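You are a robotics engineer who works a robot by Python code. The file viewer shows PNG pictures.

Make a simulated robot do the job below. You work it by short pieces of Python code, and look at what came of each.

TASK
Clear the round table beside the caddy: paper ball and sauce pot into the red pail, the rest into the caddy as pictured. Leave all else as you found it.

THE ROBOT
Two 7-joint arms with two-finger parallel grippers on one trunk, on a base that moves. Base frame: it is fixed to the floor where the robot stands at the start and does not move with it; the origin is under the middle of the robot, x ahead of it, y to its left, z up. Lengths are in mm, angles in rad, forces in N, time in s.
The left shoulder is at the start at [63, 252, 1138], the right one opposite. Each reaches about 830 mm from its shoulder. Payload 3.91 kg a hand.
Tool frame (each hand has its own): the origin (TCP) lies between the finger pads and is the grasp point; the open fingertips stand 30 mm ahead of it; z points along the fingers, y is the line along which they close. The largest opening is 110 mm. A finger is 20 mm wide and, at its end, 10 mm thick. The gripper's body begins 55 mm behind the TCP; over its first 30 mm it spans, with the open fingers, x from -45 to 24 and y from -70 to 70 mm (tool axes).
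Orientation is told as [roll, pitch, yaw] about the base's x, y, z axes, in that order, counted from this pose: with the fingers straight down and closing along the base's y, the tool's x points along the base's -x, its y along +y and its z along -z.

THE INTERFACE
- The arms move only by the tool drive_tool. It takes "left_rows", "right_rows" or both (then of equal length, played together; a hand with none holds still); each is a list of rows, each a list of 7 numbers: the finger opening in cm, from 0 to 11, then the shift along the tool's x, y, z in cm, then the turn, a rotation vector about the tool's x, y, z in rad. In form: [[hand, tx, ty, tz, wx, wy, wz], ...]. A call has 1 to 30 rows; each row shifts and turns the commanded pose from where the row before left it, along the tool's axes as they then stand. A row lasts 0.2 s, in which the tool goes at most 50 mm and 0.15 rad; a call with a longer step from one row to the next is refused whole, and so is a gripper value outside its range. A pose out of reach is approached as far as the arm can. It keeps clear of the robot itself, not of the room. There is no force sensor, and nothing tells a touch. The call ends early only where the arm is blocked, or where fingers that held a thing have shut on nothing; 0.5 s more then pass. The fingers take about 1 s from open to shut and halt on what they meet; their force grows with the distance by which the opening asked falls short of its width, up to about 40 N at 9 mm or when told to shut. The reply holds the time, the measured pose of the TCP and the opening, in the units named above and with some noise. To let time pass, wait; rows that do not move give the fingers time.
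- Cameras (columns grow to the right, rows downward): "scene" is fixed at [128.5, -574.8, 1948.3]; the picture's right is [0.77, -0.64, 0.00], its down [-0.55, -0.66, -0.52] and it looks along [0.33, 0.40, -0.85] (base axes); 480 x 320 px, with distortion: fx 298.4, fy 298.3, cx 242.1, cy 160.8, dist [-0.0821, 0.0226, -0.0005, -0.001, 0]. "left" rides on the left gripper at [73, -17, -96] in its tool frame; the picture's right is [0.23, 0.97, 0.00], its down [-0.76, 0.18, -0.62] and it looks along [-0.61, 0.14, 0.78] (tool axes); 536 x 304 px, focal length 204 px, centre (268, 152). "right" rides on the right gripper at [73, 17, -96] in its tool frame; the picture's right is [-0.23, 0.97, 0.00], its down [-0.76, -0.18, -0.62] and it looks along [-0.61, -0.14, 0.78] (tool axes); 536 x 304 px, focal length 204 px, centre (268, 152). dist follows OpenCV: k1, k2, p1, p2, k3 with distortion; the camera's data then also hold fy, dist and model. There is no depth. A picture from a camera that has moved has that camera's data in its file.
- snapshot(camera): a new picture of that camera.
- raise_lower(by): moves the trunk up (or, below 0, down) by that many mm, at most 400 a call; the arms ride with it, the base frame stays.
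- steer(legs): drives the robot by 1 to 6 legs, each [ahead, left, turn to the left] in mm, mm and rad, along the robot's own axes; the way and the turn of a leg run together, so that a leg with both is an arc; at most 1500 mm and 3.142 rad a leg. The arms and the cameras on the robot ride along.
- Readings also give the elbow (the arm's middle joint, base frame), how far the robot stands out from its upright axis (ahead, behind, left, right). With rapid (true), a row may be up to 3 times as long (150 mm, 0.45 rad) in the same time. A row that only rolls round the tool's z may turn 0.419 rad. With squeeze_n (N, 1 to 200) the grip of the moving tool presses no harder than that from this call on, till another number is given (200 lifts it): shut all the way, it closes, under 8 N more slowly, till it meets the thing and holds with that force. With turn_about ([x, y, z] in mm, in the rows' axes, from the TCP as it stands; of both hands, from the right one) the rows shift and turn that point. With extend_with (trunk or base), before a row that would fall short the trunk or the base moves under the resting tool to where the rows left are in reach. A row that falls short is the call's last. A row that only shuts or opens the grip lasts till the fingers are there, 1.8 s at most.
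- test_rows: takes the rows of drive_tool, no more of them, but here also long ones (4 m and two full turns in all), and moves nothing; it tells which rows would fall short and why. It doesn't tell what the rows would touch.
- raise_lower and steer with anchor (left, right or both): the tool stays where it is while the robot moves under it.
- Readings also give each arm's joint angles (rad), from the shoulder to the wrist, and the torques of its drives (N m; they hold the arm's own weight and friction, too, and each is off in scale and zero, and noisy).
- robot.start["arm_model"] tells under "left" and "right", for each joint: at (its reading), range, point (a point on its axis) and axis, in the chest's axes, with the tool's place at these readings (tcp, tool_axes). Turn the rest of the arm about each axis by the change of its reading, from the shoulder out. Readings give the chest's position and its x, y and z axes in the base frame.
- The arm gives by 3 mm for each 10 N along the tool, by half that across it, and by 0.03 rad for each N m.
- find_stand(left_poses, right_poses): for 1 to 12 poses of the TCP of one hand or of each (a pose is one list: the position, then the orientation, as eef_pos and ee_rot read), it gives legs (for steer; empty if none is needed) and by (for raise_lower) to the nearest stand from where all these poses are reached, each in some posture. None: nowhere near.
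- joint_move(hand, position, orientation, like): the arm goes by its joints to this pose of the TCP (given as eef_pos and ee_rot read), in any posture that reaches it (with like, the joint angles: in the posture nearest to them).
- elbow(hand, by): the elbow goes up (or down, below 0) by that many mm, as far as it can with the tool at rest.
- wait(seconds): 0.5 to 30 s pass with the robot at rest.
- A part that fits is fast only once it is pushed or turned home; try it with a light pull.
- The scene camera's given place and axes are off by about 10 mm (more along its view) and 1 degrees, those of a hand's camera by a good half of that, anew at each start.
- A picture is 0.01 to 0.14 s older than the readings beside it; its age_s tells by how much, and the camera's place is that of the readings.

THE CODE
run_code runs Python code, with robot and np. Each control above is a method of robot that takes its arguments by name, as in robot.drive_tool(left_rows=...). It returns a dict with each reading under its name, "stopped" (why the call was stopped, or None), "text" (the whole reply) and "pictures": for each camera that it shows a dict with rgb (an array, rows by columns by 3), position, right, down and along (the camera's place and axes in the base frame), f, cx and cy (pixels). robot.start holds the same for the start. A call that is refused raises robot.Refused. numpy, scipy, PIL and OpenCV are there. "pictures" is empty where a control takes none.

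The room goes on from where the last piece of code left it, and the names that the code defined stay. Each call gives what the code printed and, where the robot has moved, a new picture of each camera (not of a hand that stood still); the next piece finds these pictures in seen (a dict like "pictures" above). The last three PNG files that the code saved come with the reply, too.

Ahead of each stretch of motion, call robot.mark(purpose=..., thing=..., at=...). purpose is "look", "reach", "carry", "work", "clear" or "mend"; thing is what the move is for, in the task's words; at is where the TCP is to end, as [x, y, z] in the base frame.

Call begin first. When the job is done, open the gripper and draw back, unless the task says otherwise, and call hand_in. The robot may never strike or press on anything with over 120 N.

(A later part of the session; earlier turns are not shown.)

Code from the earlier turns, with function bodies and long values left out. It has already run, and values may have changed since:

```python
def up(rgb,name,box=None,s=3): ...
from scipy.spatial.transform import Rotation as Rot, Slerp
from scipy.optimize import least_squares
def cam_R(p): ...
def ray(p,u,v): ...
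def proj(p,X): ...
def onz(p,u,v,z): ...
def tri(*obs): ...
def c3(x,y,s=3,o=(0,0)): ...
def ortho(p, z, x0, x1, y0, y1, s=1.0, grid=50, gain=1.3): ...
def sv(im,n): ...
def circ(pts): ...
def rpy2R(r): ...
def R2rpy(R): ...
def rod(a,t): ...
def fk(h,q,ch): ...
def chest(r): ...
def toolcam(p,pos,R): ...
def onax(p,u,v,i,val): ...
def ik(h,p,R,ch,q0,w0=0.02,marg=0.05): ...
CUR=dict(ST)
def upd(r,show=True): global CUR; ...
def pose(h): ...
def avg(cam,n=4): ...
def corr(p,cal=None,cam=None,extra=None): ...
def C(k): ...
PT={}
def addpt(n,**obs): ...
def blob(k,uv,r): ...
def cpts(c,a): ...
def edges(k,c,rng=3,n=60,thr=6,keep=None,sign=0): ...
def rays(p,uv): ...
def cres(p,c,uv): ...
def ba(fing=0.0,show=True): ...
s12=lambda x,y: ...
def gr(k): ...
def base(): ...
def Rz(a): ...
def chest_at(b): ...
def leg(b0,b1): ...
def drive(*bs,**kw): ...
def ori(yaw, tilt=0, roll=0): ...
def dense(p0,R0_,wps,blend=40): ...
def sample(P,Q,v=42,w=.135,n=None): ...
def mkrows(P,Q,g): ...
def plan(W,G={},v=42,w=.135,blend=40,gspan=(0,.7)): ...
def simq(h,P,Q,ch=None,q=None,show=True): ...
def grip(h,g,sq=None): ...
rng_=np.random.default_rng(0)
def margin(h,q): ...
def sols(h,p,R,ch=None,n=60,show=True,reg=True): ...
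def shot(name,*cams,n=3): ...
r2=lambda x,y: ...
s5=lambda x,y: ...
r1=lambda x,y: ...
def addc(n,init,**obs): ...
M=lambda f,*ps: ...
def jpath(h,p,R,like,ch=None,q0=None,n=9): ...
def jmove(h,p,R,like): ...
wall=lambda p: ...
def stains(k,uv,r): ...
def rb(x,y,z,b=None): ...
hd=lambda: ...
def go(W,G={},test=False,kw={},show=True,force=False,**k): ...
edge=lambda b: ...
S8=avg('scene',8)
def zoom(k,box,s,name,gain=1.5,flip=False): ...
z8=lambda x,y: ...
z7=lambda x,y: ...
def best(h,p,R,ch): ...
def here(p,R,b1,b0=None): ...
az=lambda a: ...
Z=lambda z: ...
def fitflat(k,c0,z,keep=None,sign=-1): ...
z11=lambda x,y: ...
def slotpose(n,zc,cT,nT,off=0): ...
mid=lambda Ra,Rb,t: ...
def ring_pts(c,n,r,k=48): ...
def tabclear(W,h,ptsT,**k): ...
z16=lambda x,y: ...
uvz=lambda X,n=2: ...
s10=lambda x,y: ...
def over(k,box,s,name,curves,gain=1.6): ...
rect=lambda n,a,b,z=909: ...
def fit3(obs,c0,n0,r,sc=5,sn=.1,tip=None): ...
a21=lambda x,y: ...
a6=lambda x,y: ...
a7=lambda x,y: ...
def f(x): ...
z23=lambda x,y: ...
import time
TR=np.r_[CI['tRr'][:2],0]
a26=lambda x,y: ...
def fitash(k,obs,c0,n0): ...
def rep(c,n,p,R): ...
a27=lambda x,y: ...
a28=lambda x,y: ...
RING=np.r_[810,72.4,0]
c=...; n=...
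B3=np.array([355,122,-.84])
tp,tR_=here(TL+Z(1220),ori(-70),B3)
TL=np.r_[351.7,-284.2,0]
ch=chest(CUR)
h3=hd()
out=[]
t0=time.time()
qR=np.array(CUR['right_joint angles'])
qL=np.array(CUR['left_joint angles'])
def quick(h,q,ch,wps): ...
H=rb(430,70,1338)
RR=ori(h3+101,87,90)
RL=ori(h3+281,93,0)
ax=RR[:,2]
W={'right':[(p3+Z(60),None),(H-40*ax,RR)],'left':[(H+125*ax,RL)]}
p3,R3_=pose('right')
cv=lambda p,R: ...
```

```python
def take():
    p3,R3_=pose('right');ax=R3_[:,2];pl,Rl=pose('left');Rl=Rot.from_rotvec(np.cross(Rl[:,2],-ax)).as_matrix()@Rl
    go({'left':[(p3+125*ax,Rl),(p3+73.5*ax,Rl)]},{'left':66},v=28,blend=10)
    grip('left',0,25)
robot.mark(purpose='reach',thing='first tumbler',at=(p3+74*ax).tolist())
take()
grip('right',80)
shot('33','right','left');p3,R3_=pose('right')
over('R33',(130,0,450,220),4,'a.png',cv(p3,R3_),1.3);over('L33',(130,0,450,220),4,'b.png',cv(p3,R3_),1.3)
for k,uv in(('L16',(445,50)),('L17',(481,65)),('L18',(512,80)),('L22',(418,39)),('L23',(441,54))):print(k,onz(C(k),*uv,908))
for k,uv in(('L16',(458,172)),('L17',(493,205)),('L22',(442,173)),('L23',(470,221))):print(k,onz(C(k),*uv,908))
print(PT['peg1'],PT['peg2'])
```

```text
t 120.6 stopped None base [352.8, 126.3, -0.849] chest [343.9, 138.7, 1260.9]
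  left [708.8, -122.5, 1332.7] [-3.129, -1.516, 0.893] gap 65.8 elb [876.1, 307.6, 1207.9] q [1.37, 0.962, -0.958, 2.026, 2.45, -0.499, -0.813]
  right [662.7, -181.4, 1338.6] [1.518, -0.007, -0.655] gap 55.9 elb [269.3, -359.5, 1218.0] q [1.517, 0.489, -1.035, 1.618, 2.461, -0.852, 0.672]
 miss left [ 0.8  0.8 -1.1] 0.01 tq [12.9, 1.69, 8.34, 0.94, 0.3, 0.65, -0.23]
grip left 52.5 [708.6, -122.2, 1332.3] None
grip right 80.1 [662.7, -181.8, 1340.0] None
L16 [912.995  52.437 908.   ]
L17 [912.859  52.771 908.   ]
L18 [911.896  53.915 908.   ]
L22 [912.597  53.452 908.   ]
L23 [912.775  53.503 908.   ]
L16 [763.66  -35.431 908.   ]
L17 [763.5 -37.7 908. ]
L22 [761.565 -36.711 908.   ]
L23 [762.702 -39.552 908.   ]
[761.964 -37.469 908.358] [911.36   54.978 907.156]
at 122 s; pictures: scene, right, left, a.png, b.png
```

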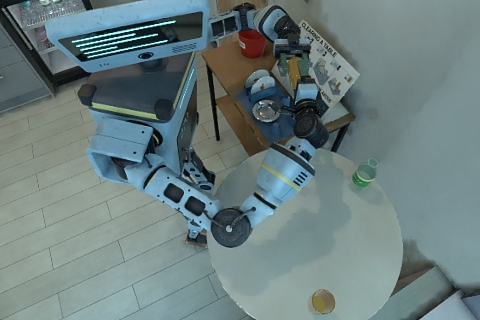

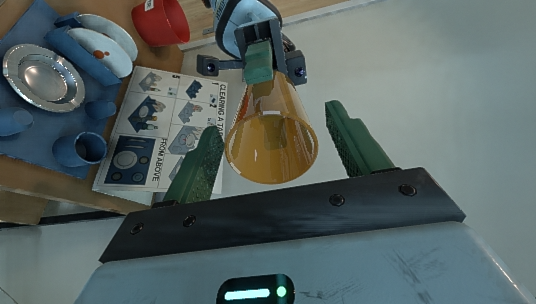

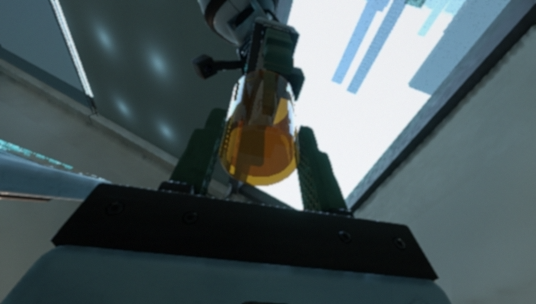

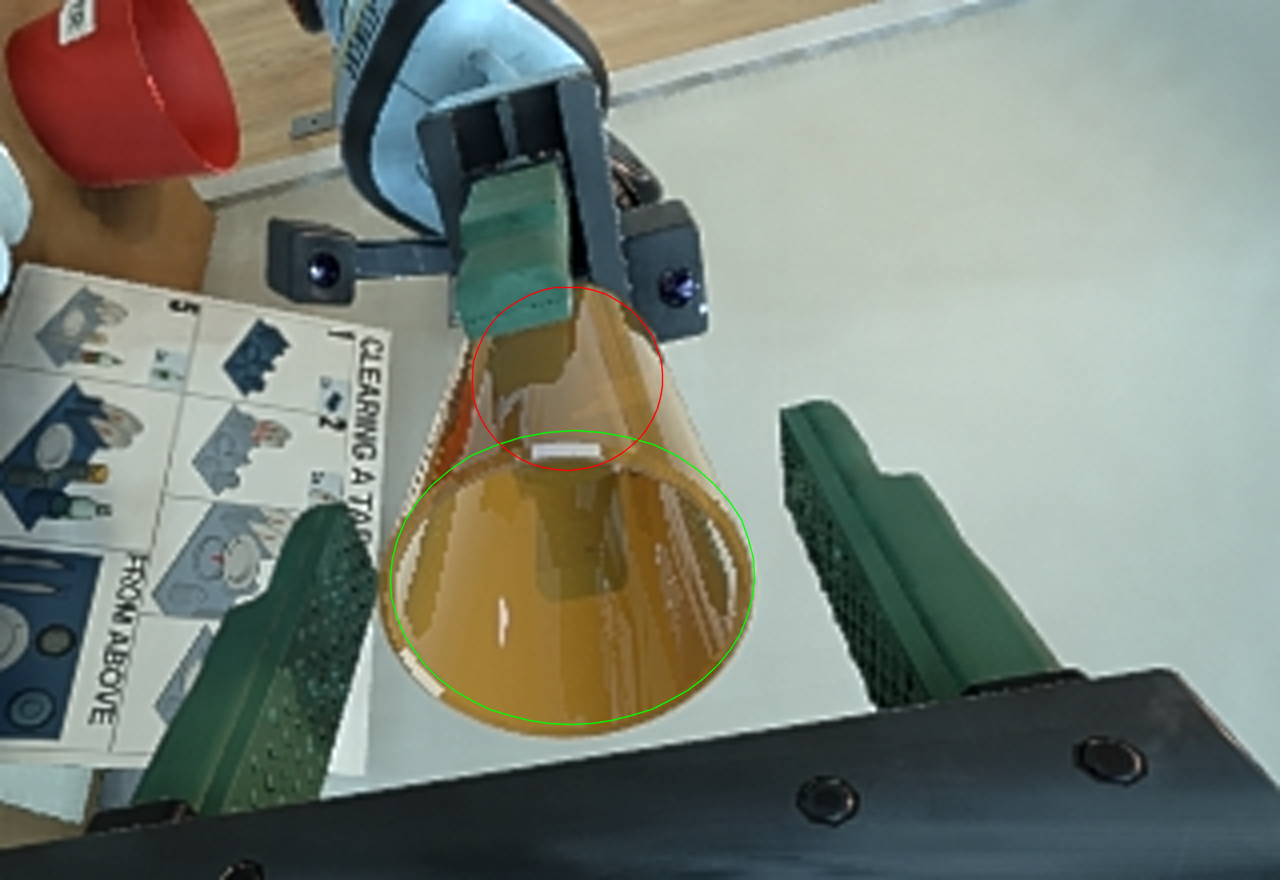

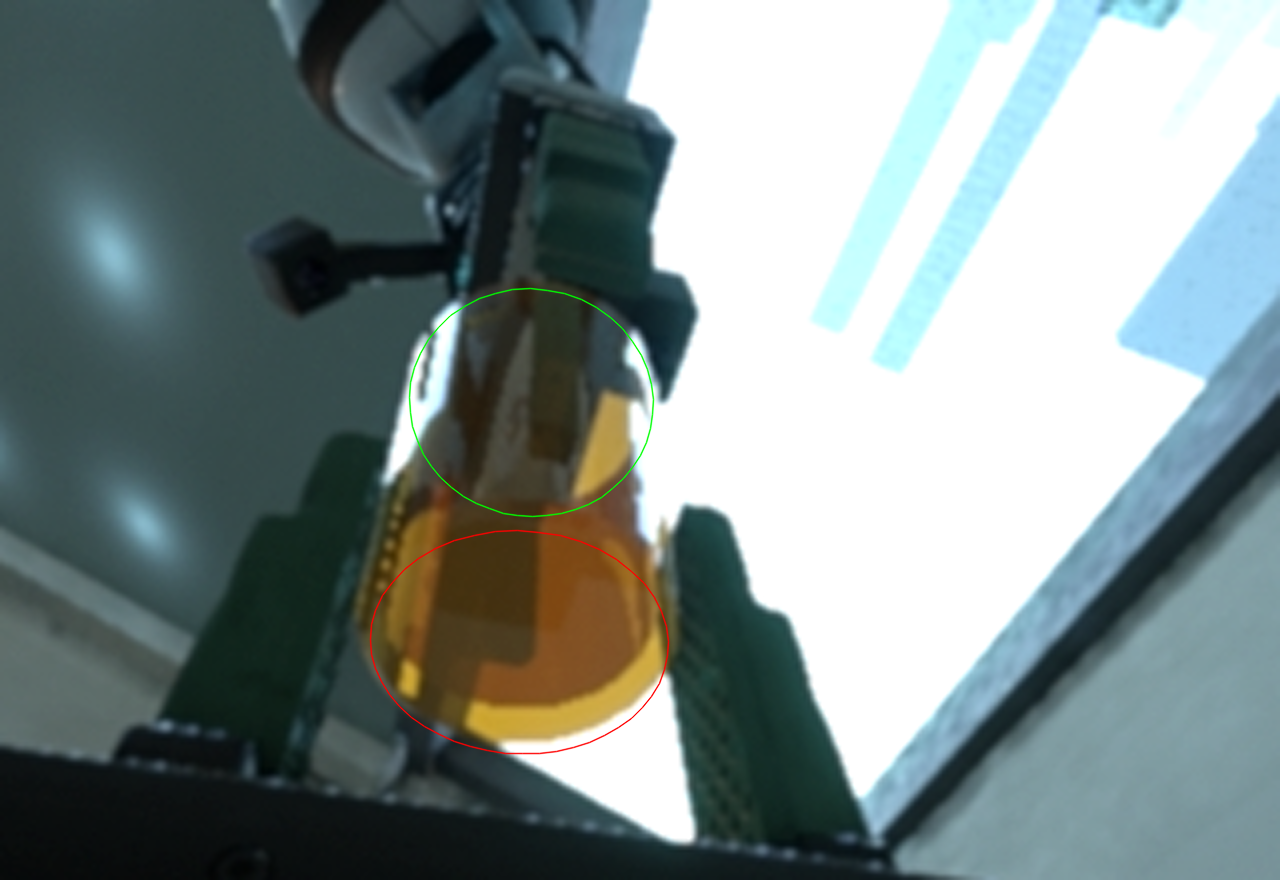

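```python
PG2=np.r_[912.5,53.5,0];PG1=np.r_[762.7,-37.5,0];pl,Rl=pose('left');ax=R3_[:,2];Rd=ori(-118)
W={'left':[(pl+40*ax,None),(PG2+Z(1070),Rd),(PG2+Z(1005),Rd)],'right':[(p3-70*ax,None),(TR+Z(1222),ori(-80,7))]}
go(W,test=True)
robot.mark(purpose='carry',thing='first tumbler',at=(PG2+Z(936)).tolist())
r=go(W,blend=25,w=.125)
shot('34','right','left');pl,Rl=pose('left')
cl_=lambda p,R,pg:[(ring_pts(p+79*R[:,2],R[:,2],28.6),(0,255,0)),(ring_pts(p-6*R[:,2],R[:,2],23.7),(255,0,0)),(ring_pts(pg+Z(907.5),Z(1.),11),(255,255,0)),(ring_pts(pg+Z(855),Z(1.),21),(255,255,0))]
over('L34',(130,0,450,220),4,'b.png',cl_(pl,Rl,PG2),1.6)
over('R34',(130,0,450,200),4,'a.png',[(ring_pts(TR+Z(1153),Z(1.),28.6),(0,255,0)),(ring_pts(TR+Z(1068),Z(1.),22.9),(255,0,0))],1.3)
```

```text
left sim err 0.0009 q [ 1.46  1.13 -1.46  1.82  1.45 -1.49 -0.53] elbow [ 871.  358. 1222.]
right sim err 0.0 q [ 1.96  0.84 -1.53  0.84  1.48 -1.76  0.53] elbow [ 153. -371. 1323.]
16 rows: every row is in reach
t 126.3 stopped None base [352.8, 126.3, -0.849] chest [344.3, 138.3, 1260.5]
  left [911.3, 51.9, 1004.1] [0.003, -0.005, -2.058] gap 52.5 elb [869.1, 360.8, 1215.1] q [1.422, 1.126, -1.412, 1.817, 1.435, -1.506, -0.529]
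  right [327.6, -636.2, 1225.8] [0.001, -0.123, -1.397] gap 80.1 elb [156.0, -372.4, 1321.6] q [1.96, 0.838, -1.511, 0.827, 1.464, -1.768, 0.522]
 miss left [-1.2 -1.6 -0.9] 0.006 tq [12.47, 2.7, 8.76, 1.72, 0.16, 0.07, -0.11]
 miss right [-0.3 -0.8  3.8] 0.001 tq [14.62, -3.4, 4.43, 0.6, -0.06, 0.24, 0.1]
at 126 s; pictures: scene, right, left, b.png, a.png
```

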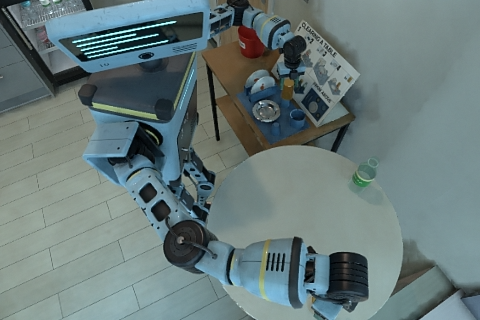

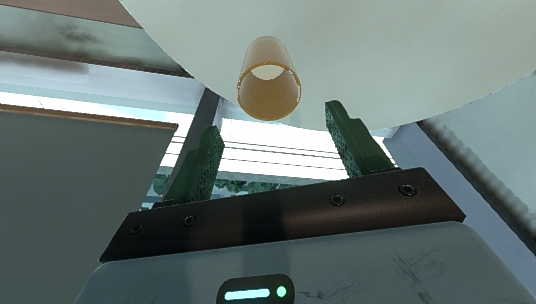

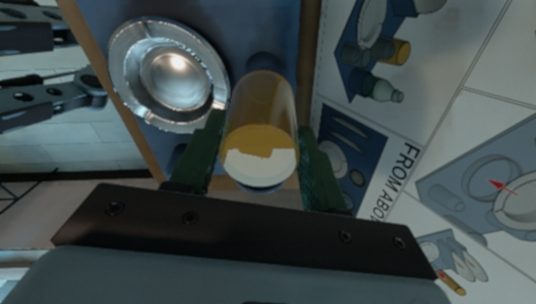

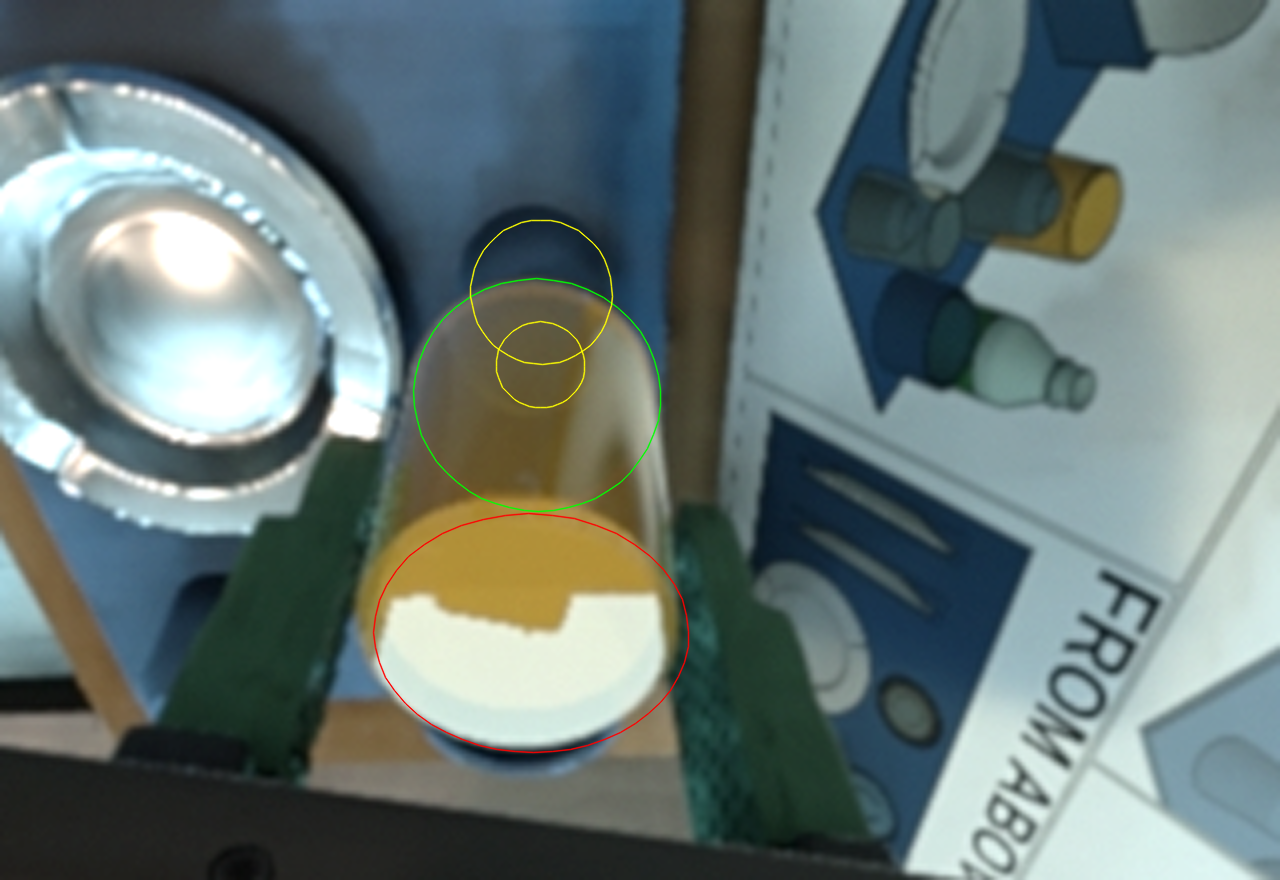

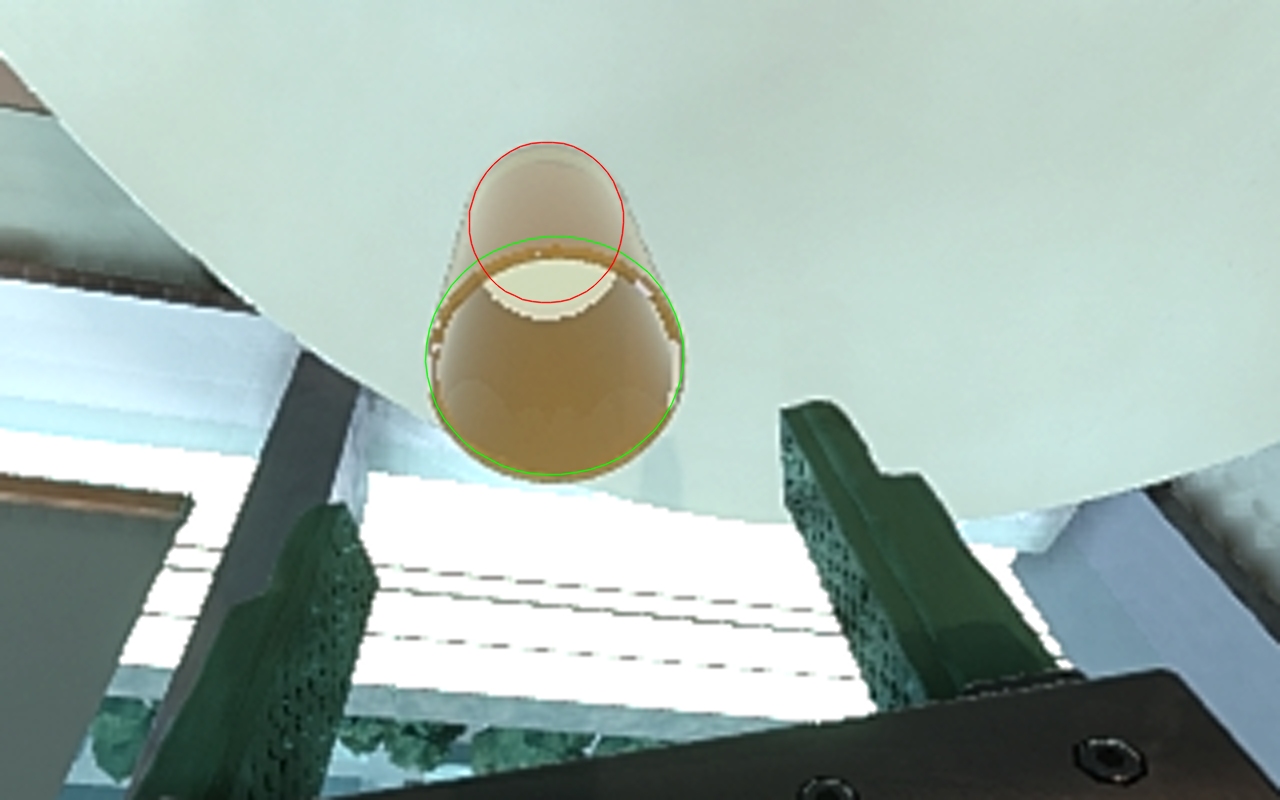

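```python
TR=np.r_[328.2,-637.2,0]
W={'left':[(PG2+[.3,.7,985],Rd),(PG2+[.3,.7,936],Rd)],'right':[(TR+Z(1190),ori(-80,1)),(TR+Z(1149),ori(-80,0))]}
r=go(W,v=15,blend=8)
shot('35','left');pl,Rl=pose('left');over('L35',(130,0,450,220),4,'b.png',cl_(pl,Rl,PG2),1.6)
```

```text
t 128.0 stopped None base [352.8, 126.3, -0.849] chest [343.8, 138.7, 1260.9]
  left [912.8, 53.5, 937.2] [-0.005, -0.002, -2.06] gap 52.5 elb [868.8, 351.2, 1196.6] q [1.326, 1.093, -1.482, 1.747, 1.365, -1.365, -0.546]
  right [329.9, -636.0, 1147.7] [-0.006, 0.003, -1.395] gap 80.1 elb [173.3, -378.3, 1291.7] q [1.808, 0.796, -1.489, 0.717, 1.497, -1.74, 0.468]
 miss left [ 0.  -0.7  1.2] 0.005 tq [12.22, 2.81, 7.72, 2.4, -0.13, 0.38, -0.12]
 miss right [ 1.7  1.2 -1.3] 0.007 tq [15.87, -1.35, 4.6, 0.83, 0.04, 0.12, 0.1]
at 128 s; pictures: scene, right, left, b.png
```

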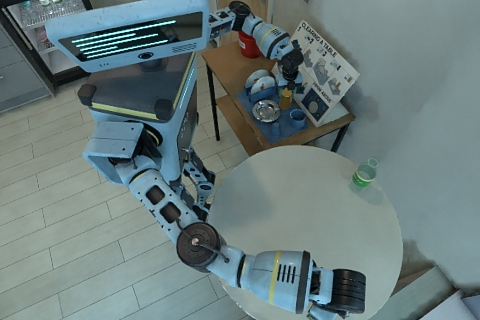

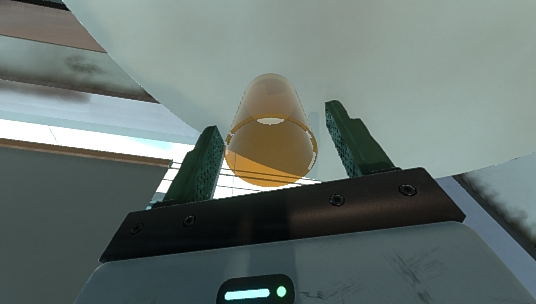

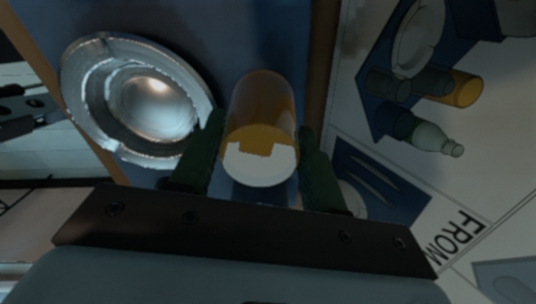

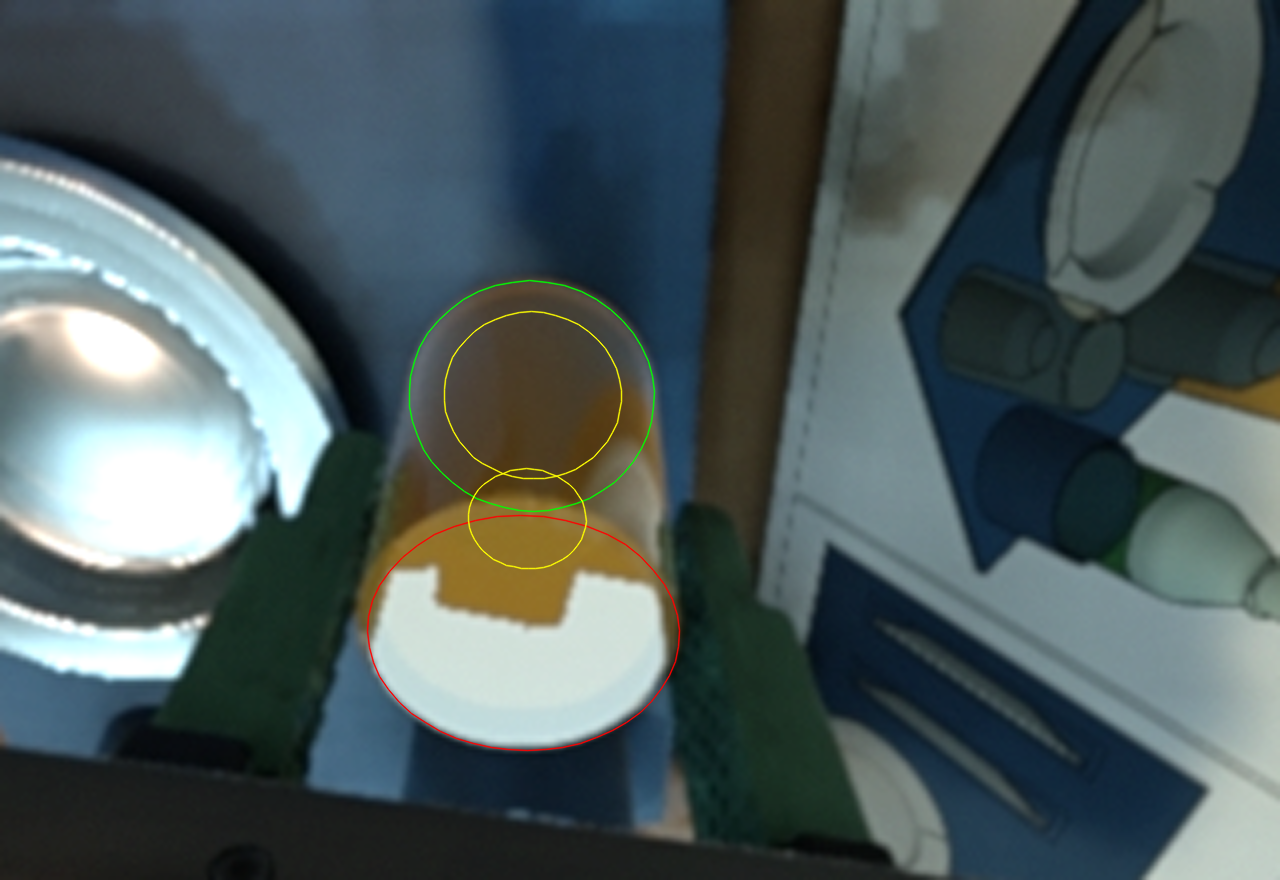

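```python
robot.mark(purpose='clear',thing='first tumbler',at=(PG2+Z(1020)).tolist())
grip('left',74);shot('36','left')
robot.mark(purpose='reach',thing='second tumbler',at=(TR+Z(1149)).tolist())
grip('right',0,20)
p3,R3_=pose('right');ax=RR[:,2]
W={'right':[(p3+Z(50)+[0,15,0],None),(H-40*ax,RR)],'left':[(pl+Z(90),None),(H+125*ax,RL)]}
go(W,test=True)
robot.mark(purpose='carry',thing='second tumbler',at=(H-40*ax).tolist())
r=go(W,{'left':80},blend=30,w=.125,gspan=(.4,.8))
shot('37','right','left');p3,R3_=pose('right')
over('L36',(130,0,450,220),3,'c.png',cl_(pl,Rl,PG2),1.6);over('R37',(0,0,400,220),4,'a.png',cv(p3,R3_),1.5);over('L37',(130,0,450,220),3,'b.png',cv(p3,R3_),1.3)
```

```text
grip left 74.3 [913.5, 53.5, 936.4] None
grip right 56.8 [329.6, -636.2, 1148.2] None
right sim err 0.0001 q [ 1.46  0.45 -0.93  1.61  2.35 -0.9   0.75] elbow [ 279. -353. 1201.]
left sim err 0.0 q [ 1.28  1.21 -0.87  2.02  2.78 -0.67 -1.08] elbow [ 863.  389. 1219.]
17 rows: every row is in reach
t 134.7 stopped None base [352.8, 126.3, -0.849] chest [343.9, 138.6, 1260.9]
  left [763.2, -50.2, 1330.4] [3.106, -1.523, 0.95] gap 80.5 elb [860.6, 386.4, 1207.0] q [1.196, 1.183, -0.763, 2.028, 2.698, -0.682, -1.014]
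  right [662.3, -180.6, 1339.8] [1.516, -0.001, -0.661] gap 56.8 elb [270.5, -357.3, 1210.5] q [1.485, 0.473, -0.986, 1.623, 2.402, -0.874, 0.721]
 miss right [-2.8  1.2 -0.3] 0.005 tq [15.81, -0.56, 7.61, 1.7, 0.7, 0.9, 0.06]
 miss left [-2.5  1.2 -1.1] 0.005 tq [10.3, 4.69, 8.28, 0.65, 0.67, 0.54, -0.17]
at 135 s; pictures: scene, right, left, c.png, a.png, b.png
```

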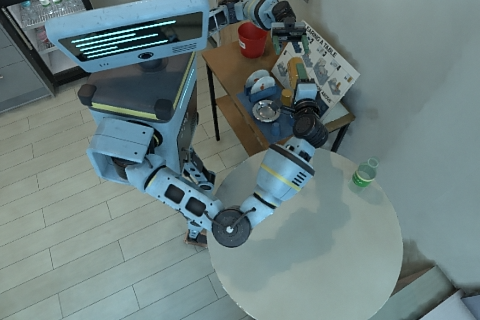

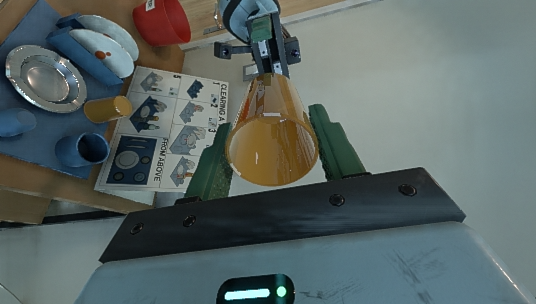

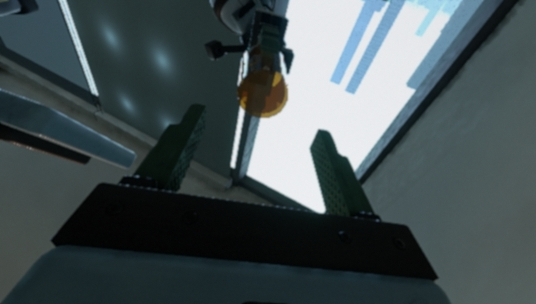

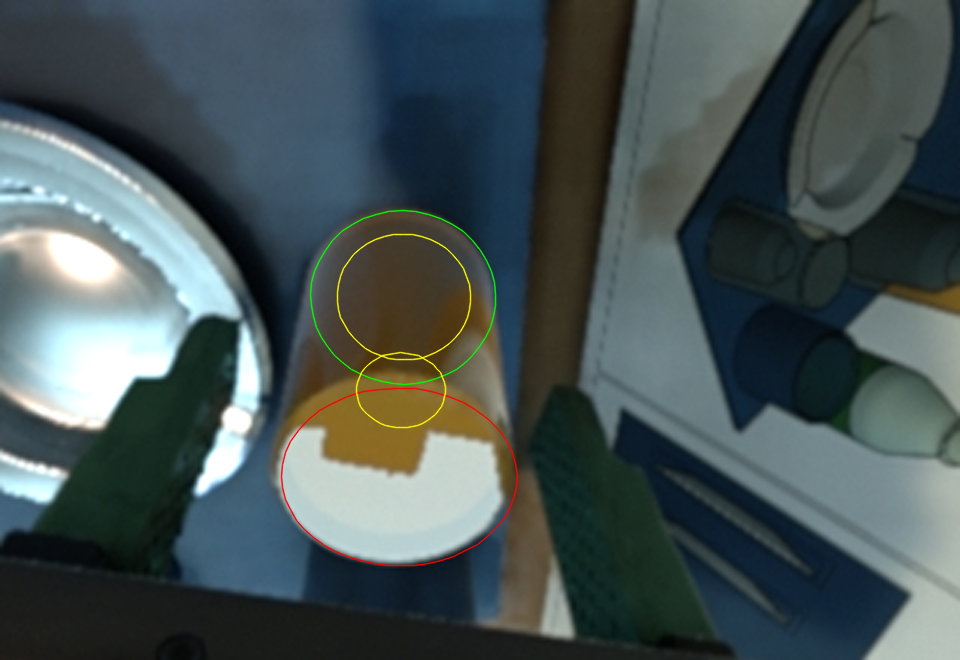

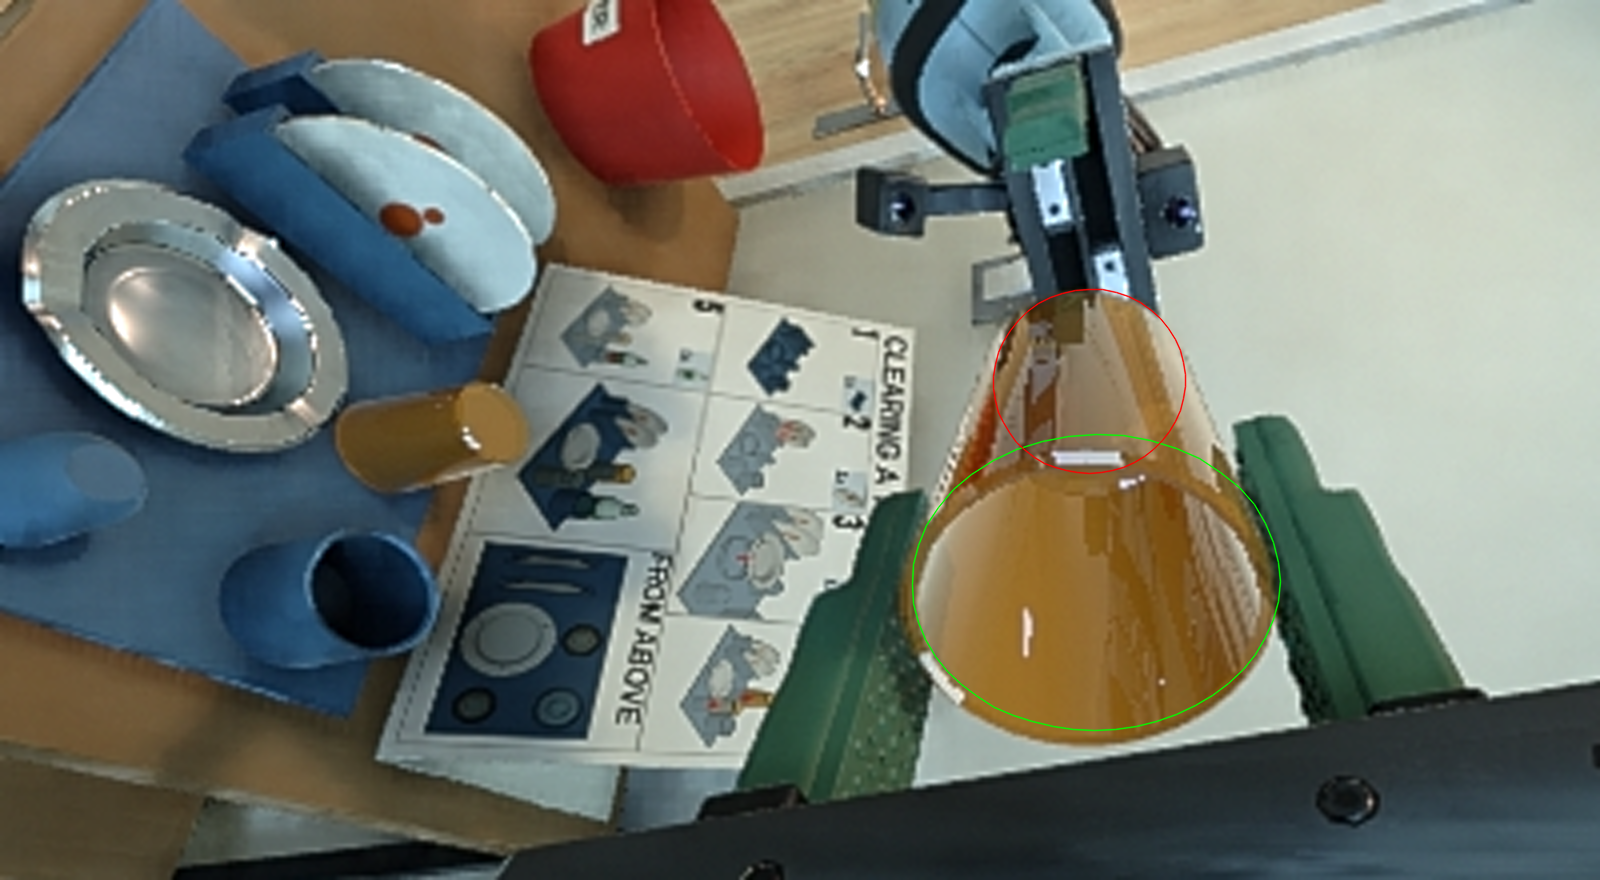

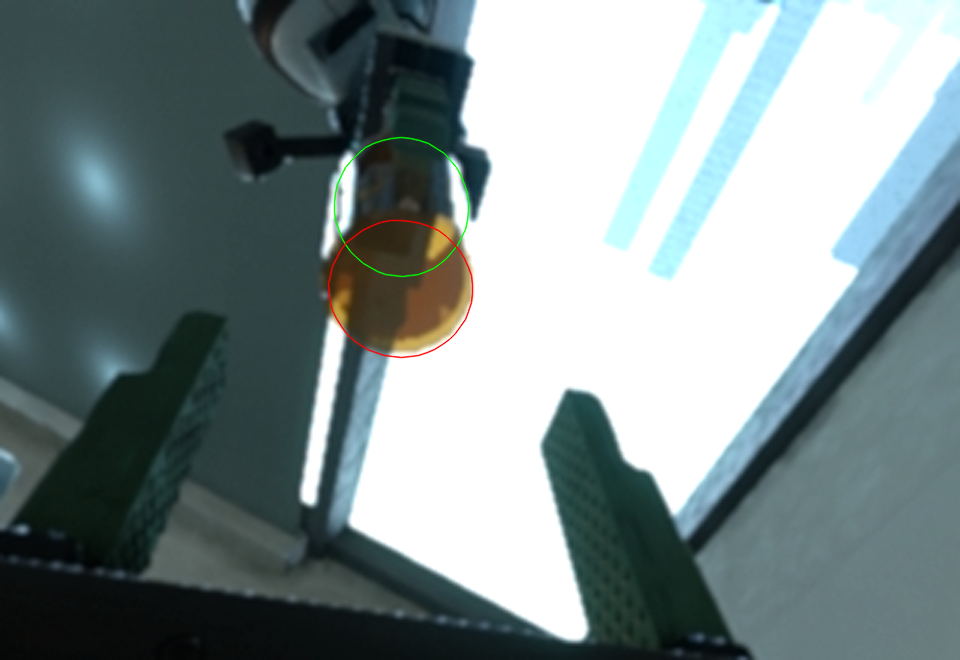

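```python
zoom(S8,(340,150,390,195),18,'a.png',1.4);zoom('L31',(310,120,370,200),12,'b.png',1.6);zoom('L6',(400,190,536,304),8,'c.png',1.4)
```

```text
at 135 s; pictures: a.png, b.png, c.png
```

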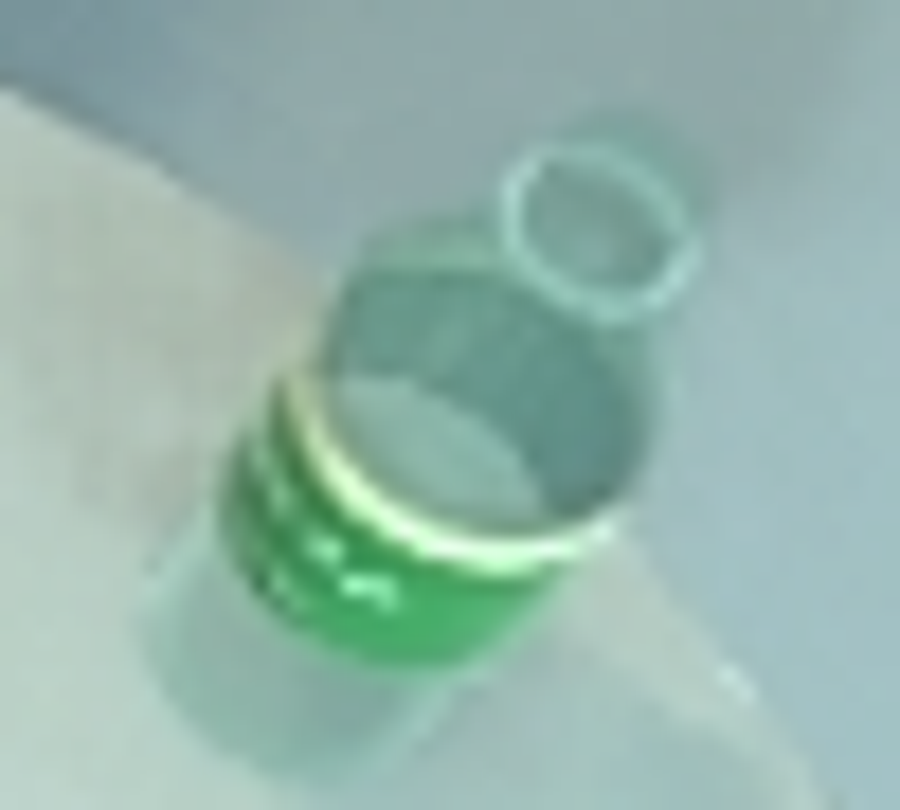

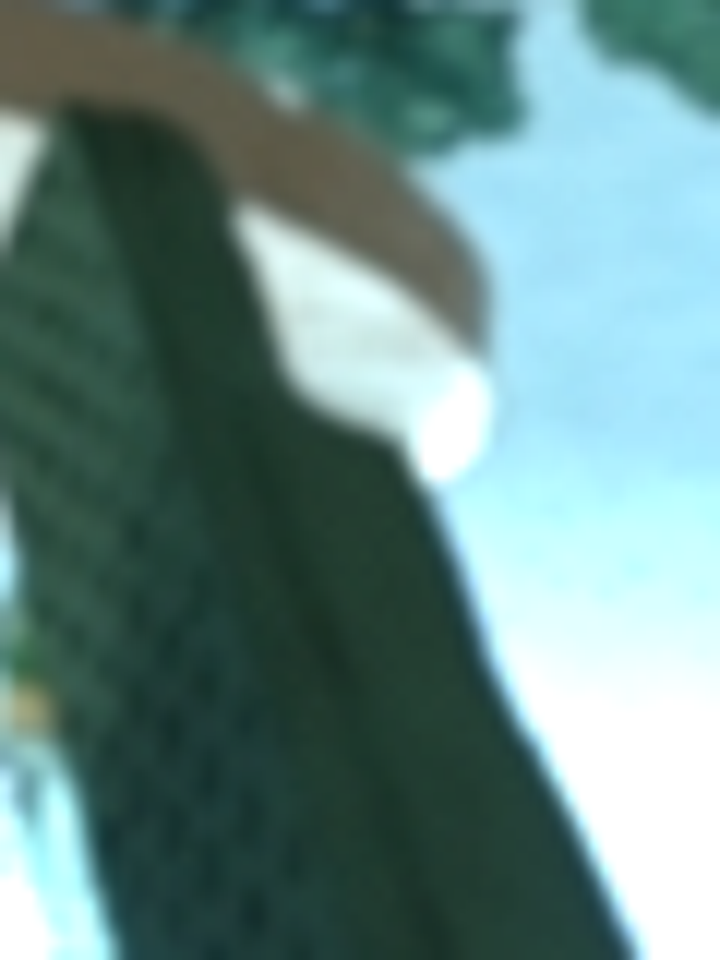

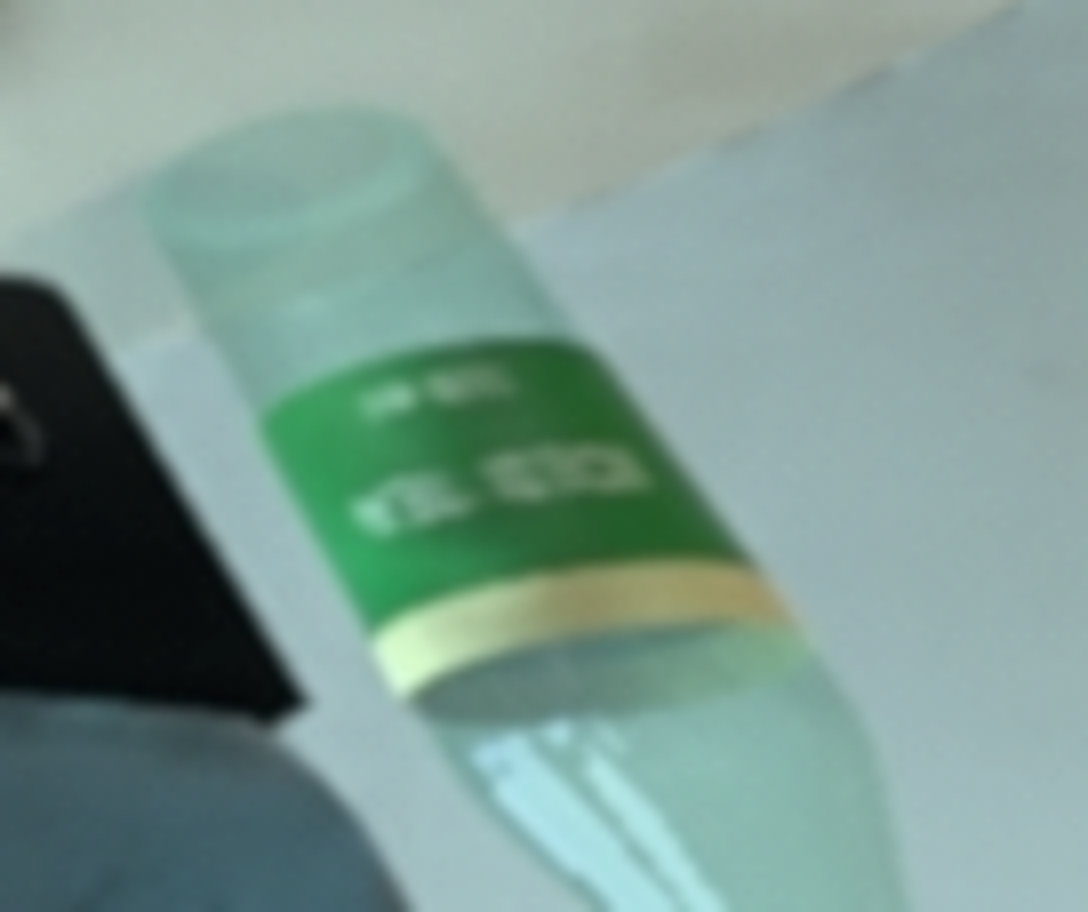

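```python
sb=lambda x,y:c3(x,y,18,(340,150));lb=lambda x,y:c3(x,y,8,(400,190));l27=lambda x,y:c3(x,y,8,(170,100))
def fitc(obs,x0):
    s=least_squares(lambda x:np.concatenate([cres(C(k),x,np.array(uv)) for k,uv in obs.items()]),x0);print(s.x.round(1),s.fun.std().round(2));return s.x
bt=fitc({'S':M(sb,(325,370),(360,280),(480,272),(610,345),(650,440),(590,520),(490,535),(380,480)),'L6':M(lb,(410,700),(520,650),(680,622),(808,640),(700,695),(500,727)),'R12':M(c3,(1484,245),(1495,175),(1545,100),(1603,58))},[705,-470,1170,27])
bb=fitc({'S':M(sb,(218,490),(260,595),(340,655),(440,672)),'L6':M(lb,(262,420),(340,372),(460,342),(570,342)),'R12':M(c3,(1354,175),(1365,120),(1410,50),(1462,3))},[705,-470,1120,27])
print('collar',tri((C('S'),*sb(600,232)),(C('L27'),*l27(955,765))))
BT=np.r_[bt[:2],0]
cvb=lambda:[(ring_pts(BT+Z(z),Z(1.),r),(255,0,0)) for z,r in[(1068,26),(1120,27),(1170,27),(1190,27),(1210,20),(1225,15),(1240,13)]]
over('L27',(270,140,320,205),14,'a.png',cvb(),1.1)
z37=lambda x,y:c3(x,y,4)
sl=fitc({'R37':M(z37,(313,595),(325,552),(360,537),(410,555),(432,600),(415,638),(378,650),(330,630)),'R8':M(z8,(78,215),(145,165),(255,207),(335,290),(350,375),(290,425),(185,383),(105,295))},[875,-60,909,30])
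SLV=np.r_[876.5,-60.5,0];ch=chest(CUR)
for tl in(30,45,60):
  for yw in(-35,):
    print(tl,'R pick',best('right',BT+Z(1180),ori(yw,tl),ch))
    for b in([352,126,-.45],[352,126,-.3]):print('   R place',b,best('right',SLV+Z(968),ori(5,tl),chest_at(b)))
  print('   L pick',best('left',BT+Z(1180),ori(-85,tl),ch),'\n   L place',best('left',SLV+Z(968),ori(-55,tl),ch))
```

```text
[ 692.9 -474.9 1166.7   28.3] 0.78
[ 695.5 -477.4 1120.3   30.6] 0.42
collar (array([ 694.401, -474.922, 1216.214]), [1.7, 1.7])
[875.6 -59.6 909.7  30.8] 0.45
30 R pick (0.7341354246364673, array([ 1.885,  0.333, -1.657,  0.998,  1.506, -1.172,  0.466]))
   R place [352, 126, -0.45] (0.5179129577196895, array([ 1.459,  0.116, -1.608,  1.279,  1.004, -1.039,  0.765]))
   R place [352, 126, -0.3] (0.7226379833597578, array([ 1.453,  0.321, -1.6  ,  1.465,  0.943, -1.087,  0.902]))
   L pick (-1, None) 
   L place (0.5599318555186832, array([ 1.297,  0.985, -1.462,  1.953,  0.847, -1.123,  0.988]))
45 R pick (0.8720467731232657, array([ 1.705,  0.471, -1.407,  1.288,  1.077, -1.082,  0.658]))
   R place [352, 126, -0.45] (0.6103877292015196, array([ 1.357,  0.209, -1.578,  1.448,  0.617, -0.917,  0.976]))
   R place [352, 126, -0.3] (0.7998599343906607, array([ 1.337,  0.398, -1.557,  1.61 ,  0.55 , -0.994,  1.089]))
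   L pick (-1, None) 
   L place (0.4598030570528331, array([ 1.236,  1.048, -1.522,  2.053,  0.452, -0.978,  1.231]))
60 R pick (0.9592491800833112, array([ 1.607,  0.558, -1.382,  1.469,  0.742, -0.913,  0.878]))
   R place [352, 126, -0.45] (0.6639660424787737, array([ 1.206,  0.263, -1.512,  1.524,  0.177, -0.815,  1.16 ]))
   R place [352, 126, -0.3] (0.8387261400769199, array([ 1.196,  0.442, -1.511,  1.675,  0.12 , -0.908,  1.272]))
   L pick (0.26101450301472173, array([ 1.745, -0.14 , -1.612,  0.765,  1.21 , -0.583,  0.5  ])) 
   L place (0.429504022855971, array([ 1.132,  1.073, -1.552,  2.084, -0.028, -0.913,  1.519]))
at 135 s; pictures: a.png
```

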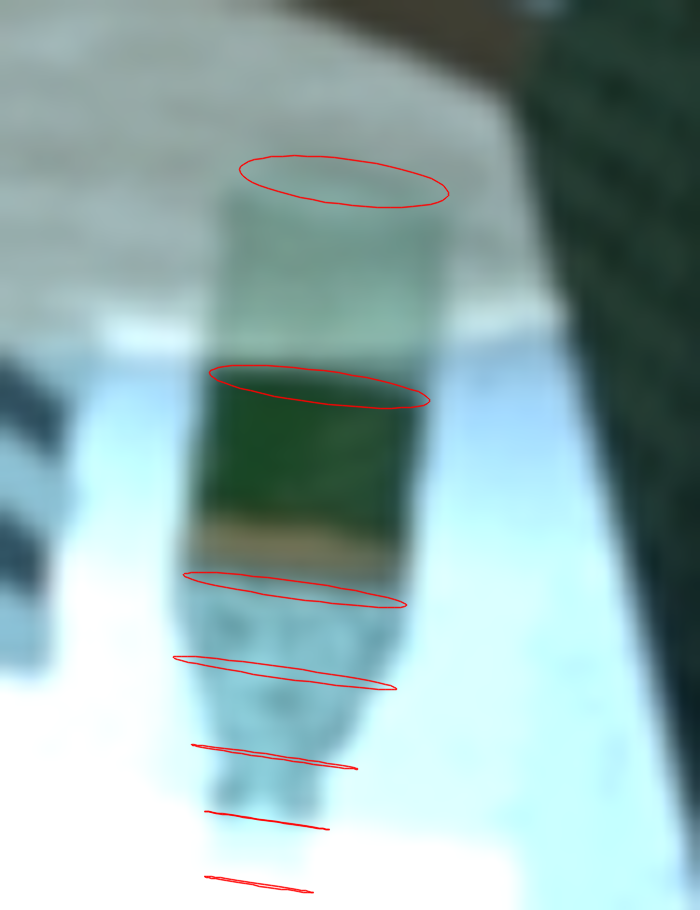

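```python
robot.mark(purpose='reach',thing='second tumbler',at=(p3+74*ax).tolist())
take();grip('right',80)
p3,R3_=pose('right');pl,Rl=pose('left');ax=R3_[:,2];BT=np.r_[693.3,-475,0];Rb=ori(-35,28);pbt=BT+Z(1227)-17*Rb[:,2]
W={'left':[(pl+45*ax,None),(PG1+[8,10,1110],Rd),(PG1+Z(1005),Rd)],'right':[(p3-70*ax,None),(pbt-62*Rb[:,2],Rb)]}
go(W,test=True)
print(tabclear(W,'left',np.r_[ring_pts(Z(79.),Z(1.),29),[[-90,-17,-90],[90,-17,-90],[-24,60,-55],[-24,-60,-55]]],blend=25,w=.125))
```

```text
t 136.1 stopped None base [352.8, 126.3, -0.849] chest [344.1, 138.3, 1260.6]
  left [708.3, -123.0, 1336.1] [3.098, -1.512, 0.953] gap 66.2 elb [873.7, 306.3, 1199.3] q [1.326, 0.939, -0.885, 2.028, 2.368, -0.524, -0.742]
  right [662.3, -180.5, 1339.7] [1.516, -0.001, -0.66] gap 56.8 elb [271.6, -357.2, 1208.9] q [1.487, 0.473, -0.986, 1.625, 2.4, -0.873, 0.721]
 miss left [ 0.9 -0.3  0.3] 0.004 tq [12.39, 2.83, 8.52, 1.42, 0.36, 0.78, -0.19]
grip left 52.0 [708.7, -123.0, 1335.9] None
grip right 79.7 [662.7, -180.9, 1339.8] None
left sim err 0.001 q [ 1.55  0.81 -1.59  2.    1.43 -1.5  -0.02] elbow [ 876.  249. 1221.]
right sim err 0.0007 q [ 2.03  0.35 -1.51  1.    1.54 -1.44  0.44] elbow [ 307. -328. 1365.]
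17 rows: every row is in reach
[203. 221. 227. 201. 175. 150. 129. 128. 121. 127. 138. 150. 162. 176. 153. 136. 131. 127. 126.]
at 138 s; pictures: scene, right, left
```

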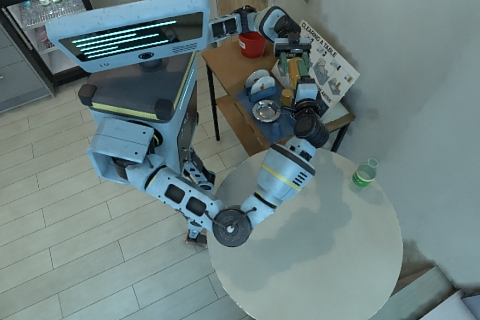

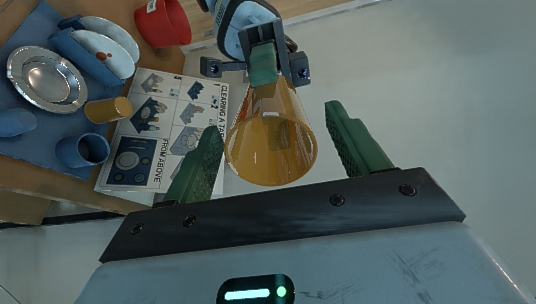

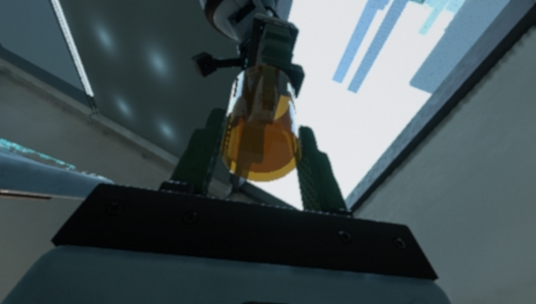

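```python
robot.mark(purpose='carry',thing='second tumbler',at=(PG1+Z(935)).tolist())
r=go(W,{'right':60},blend=25,w=.125,gspan=(.4,.9))
shot('38','right','left');pl,Rl=pose('left')
over('L38',(130,0,450,220),4,'b.png',cl_(pl,Rl,PG1),1.6)
cvb=lambda c,n=Z(1.):[(ring_pts(c+z*n,n,r),(255,0,0)) for z,r in[(0,25),(50,28.5),(99,28.5),(148,15.5),(167,13)]]
over('R38',(190,0,350,150),8,'a.png',cvb(BT+Z(1068)),1.3)
```

```text
t 142.0 stopped None base [352.8, 126.3, -0.849] chest [342.8, 138.4, 1262.6]
  left [762.1, -38.1, 1006.1] [-0.001, -0.007, -2.067] gap 52.0 elb [874.6, 251.4, 1215.9] q [1.538, 0.803, -1.574, 1.99, 1.422, -1.501, -0.028]
  right [663.1, -453.8, 1296.2] [0.008, -0.495, -0.615] gap 61.0 elb [308.0, -330.1, 1362.2] q [2.023, 0.347, -1.503, 1.0, 1.532, -1.436, 0.436]
 miss left [-0.6 -0.6  1.1] 0.01 tq [13.59, 0.75, 8.79, 1.48, 0.1, -0.08, -0.22]
 miss right [ 0.2 -0.1 -0.6] 0.009 tq [17.54, -0.19, 5.99, -0.59, -0.16, 0.51, 0.1]
at 142 s; pictures: scene, right, left, b.png, a.png
```

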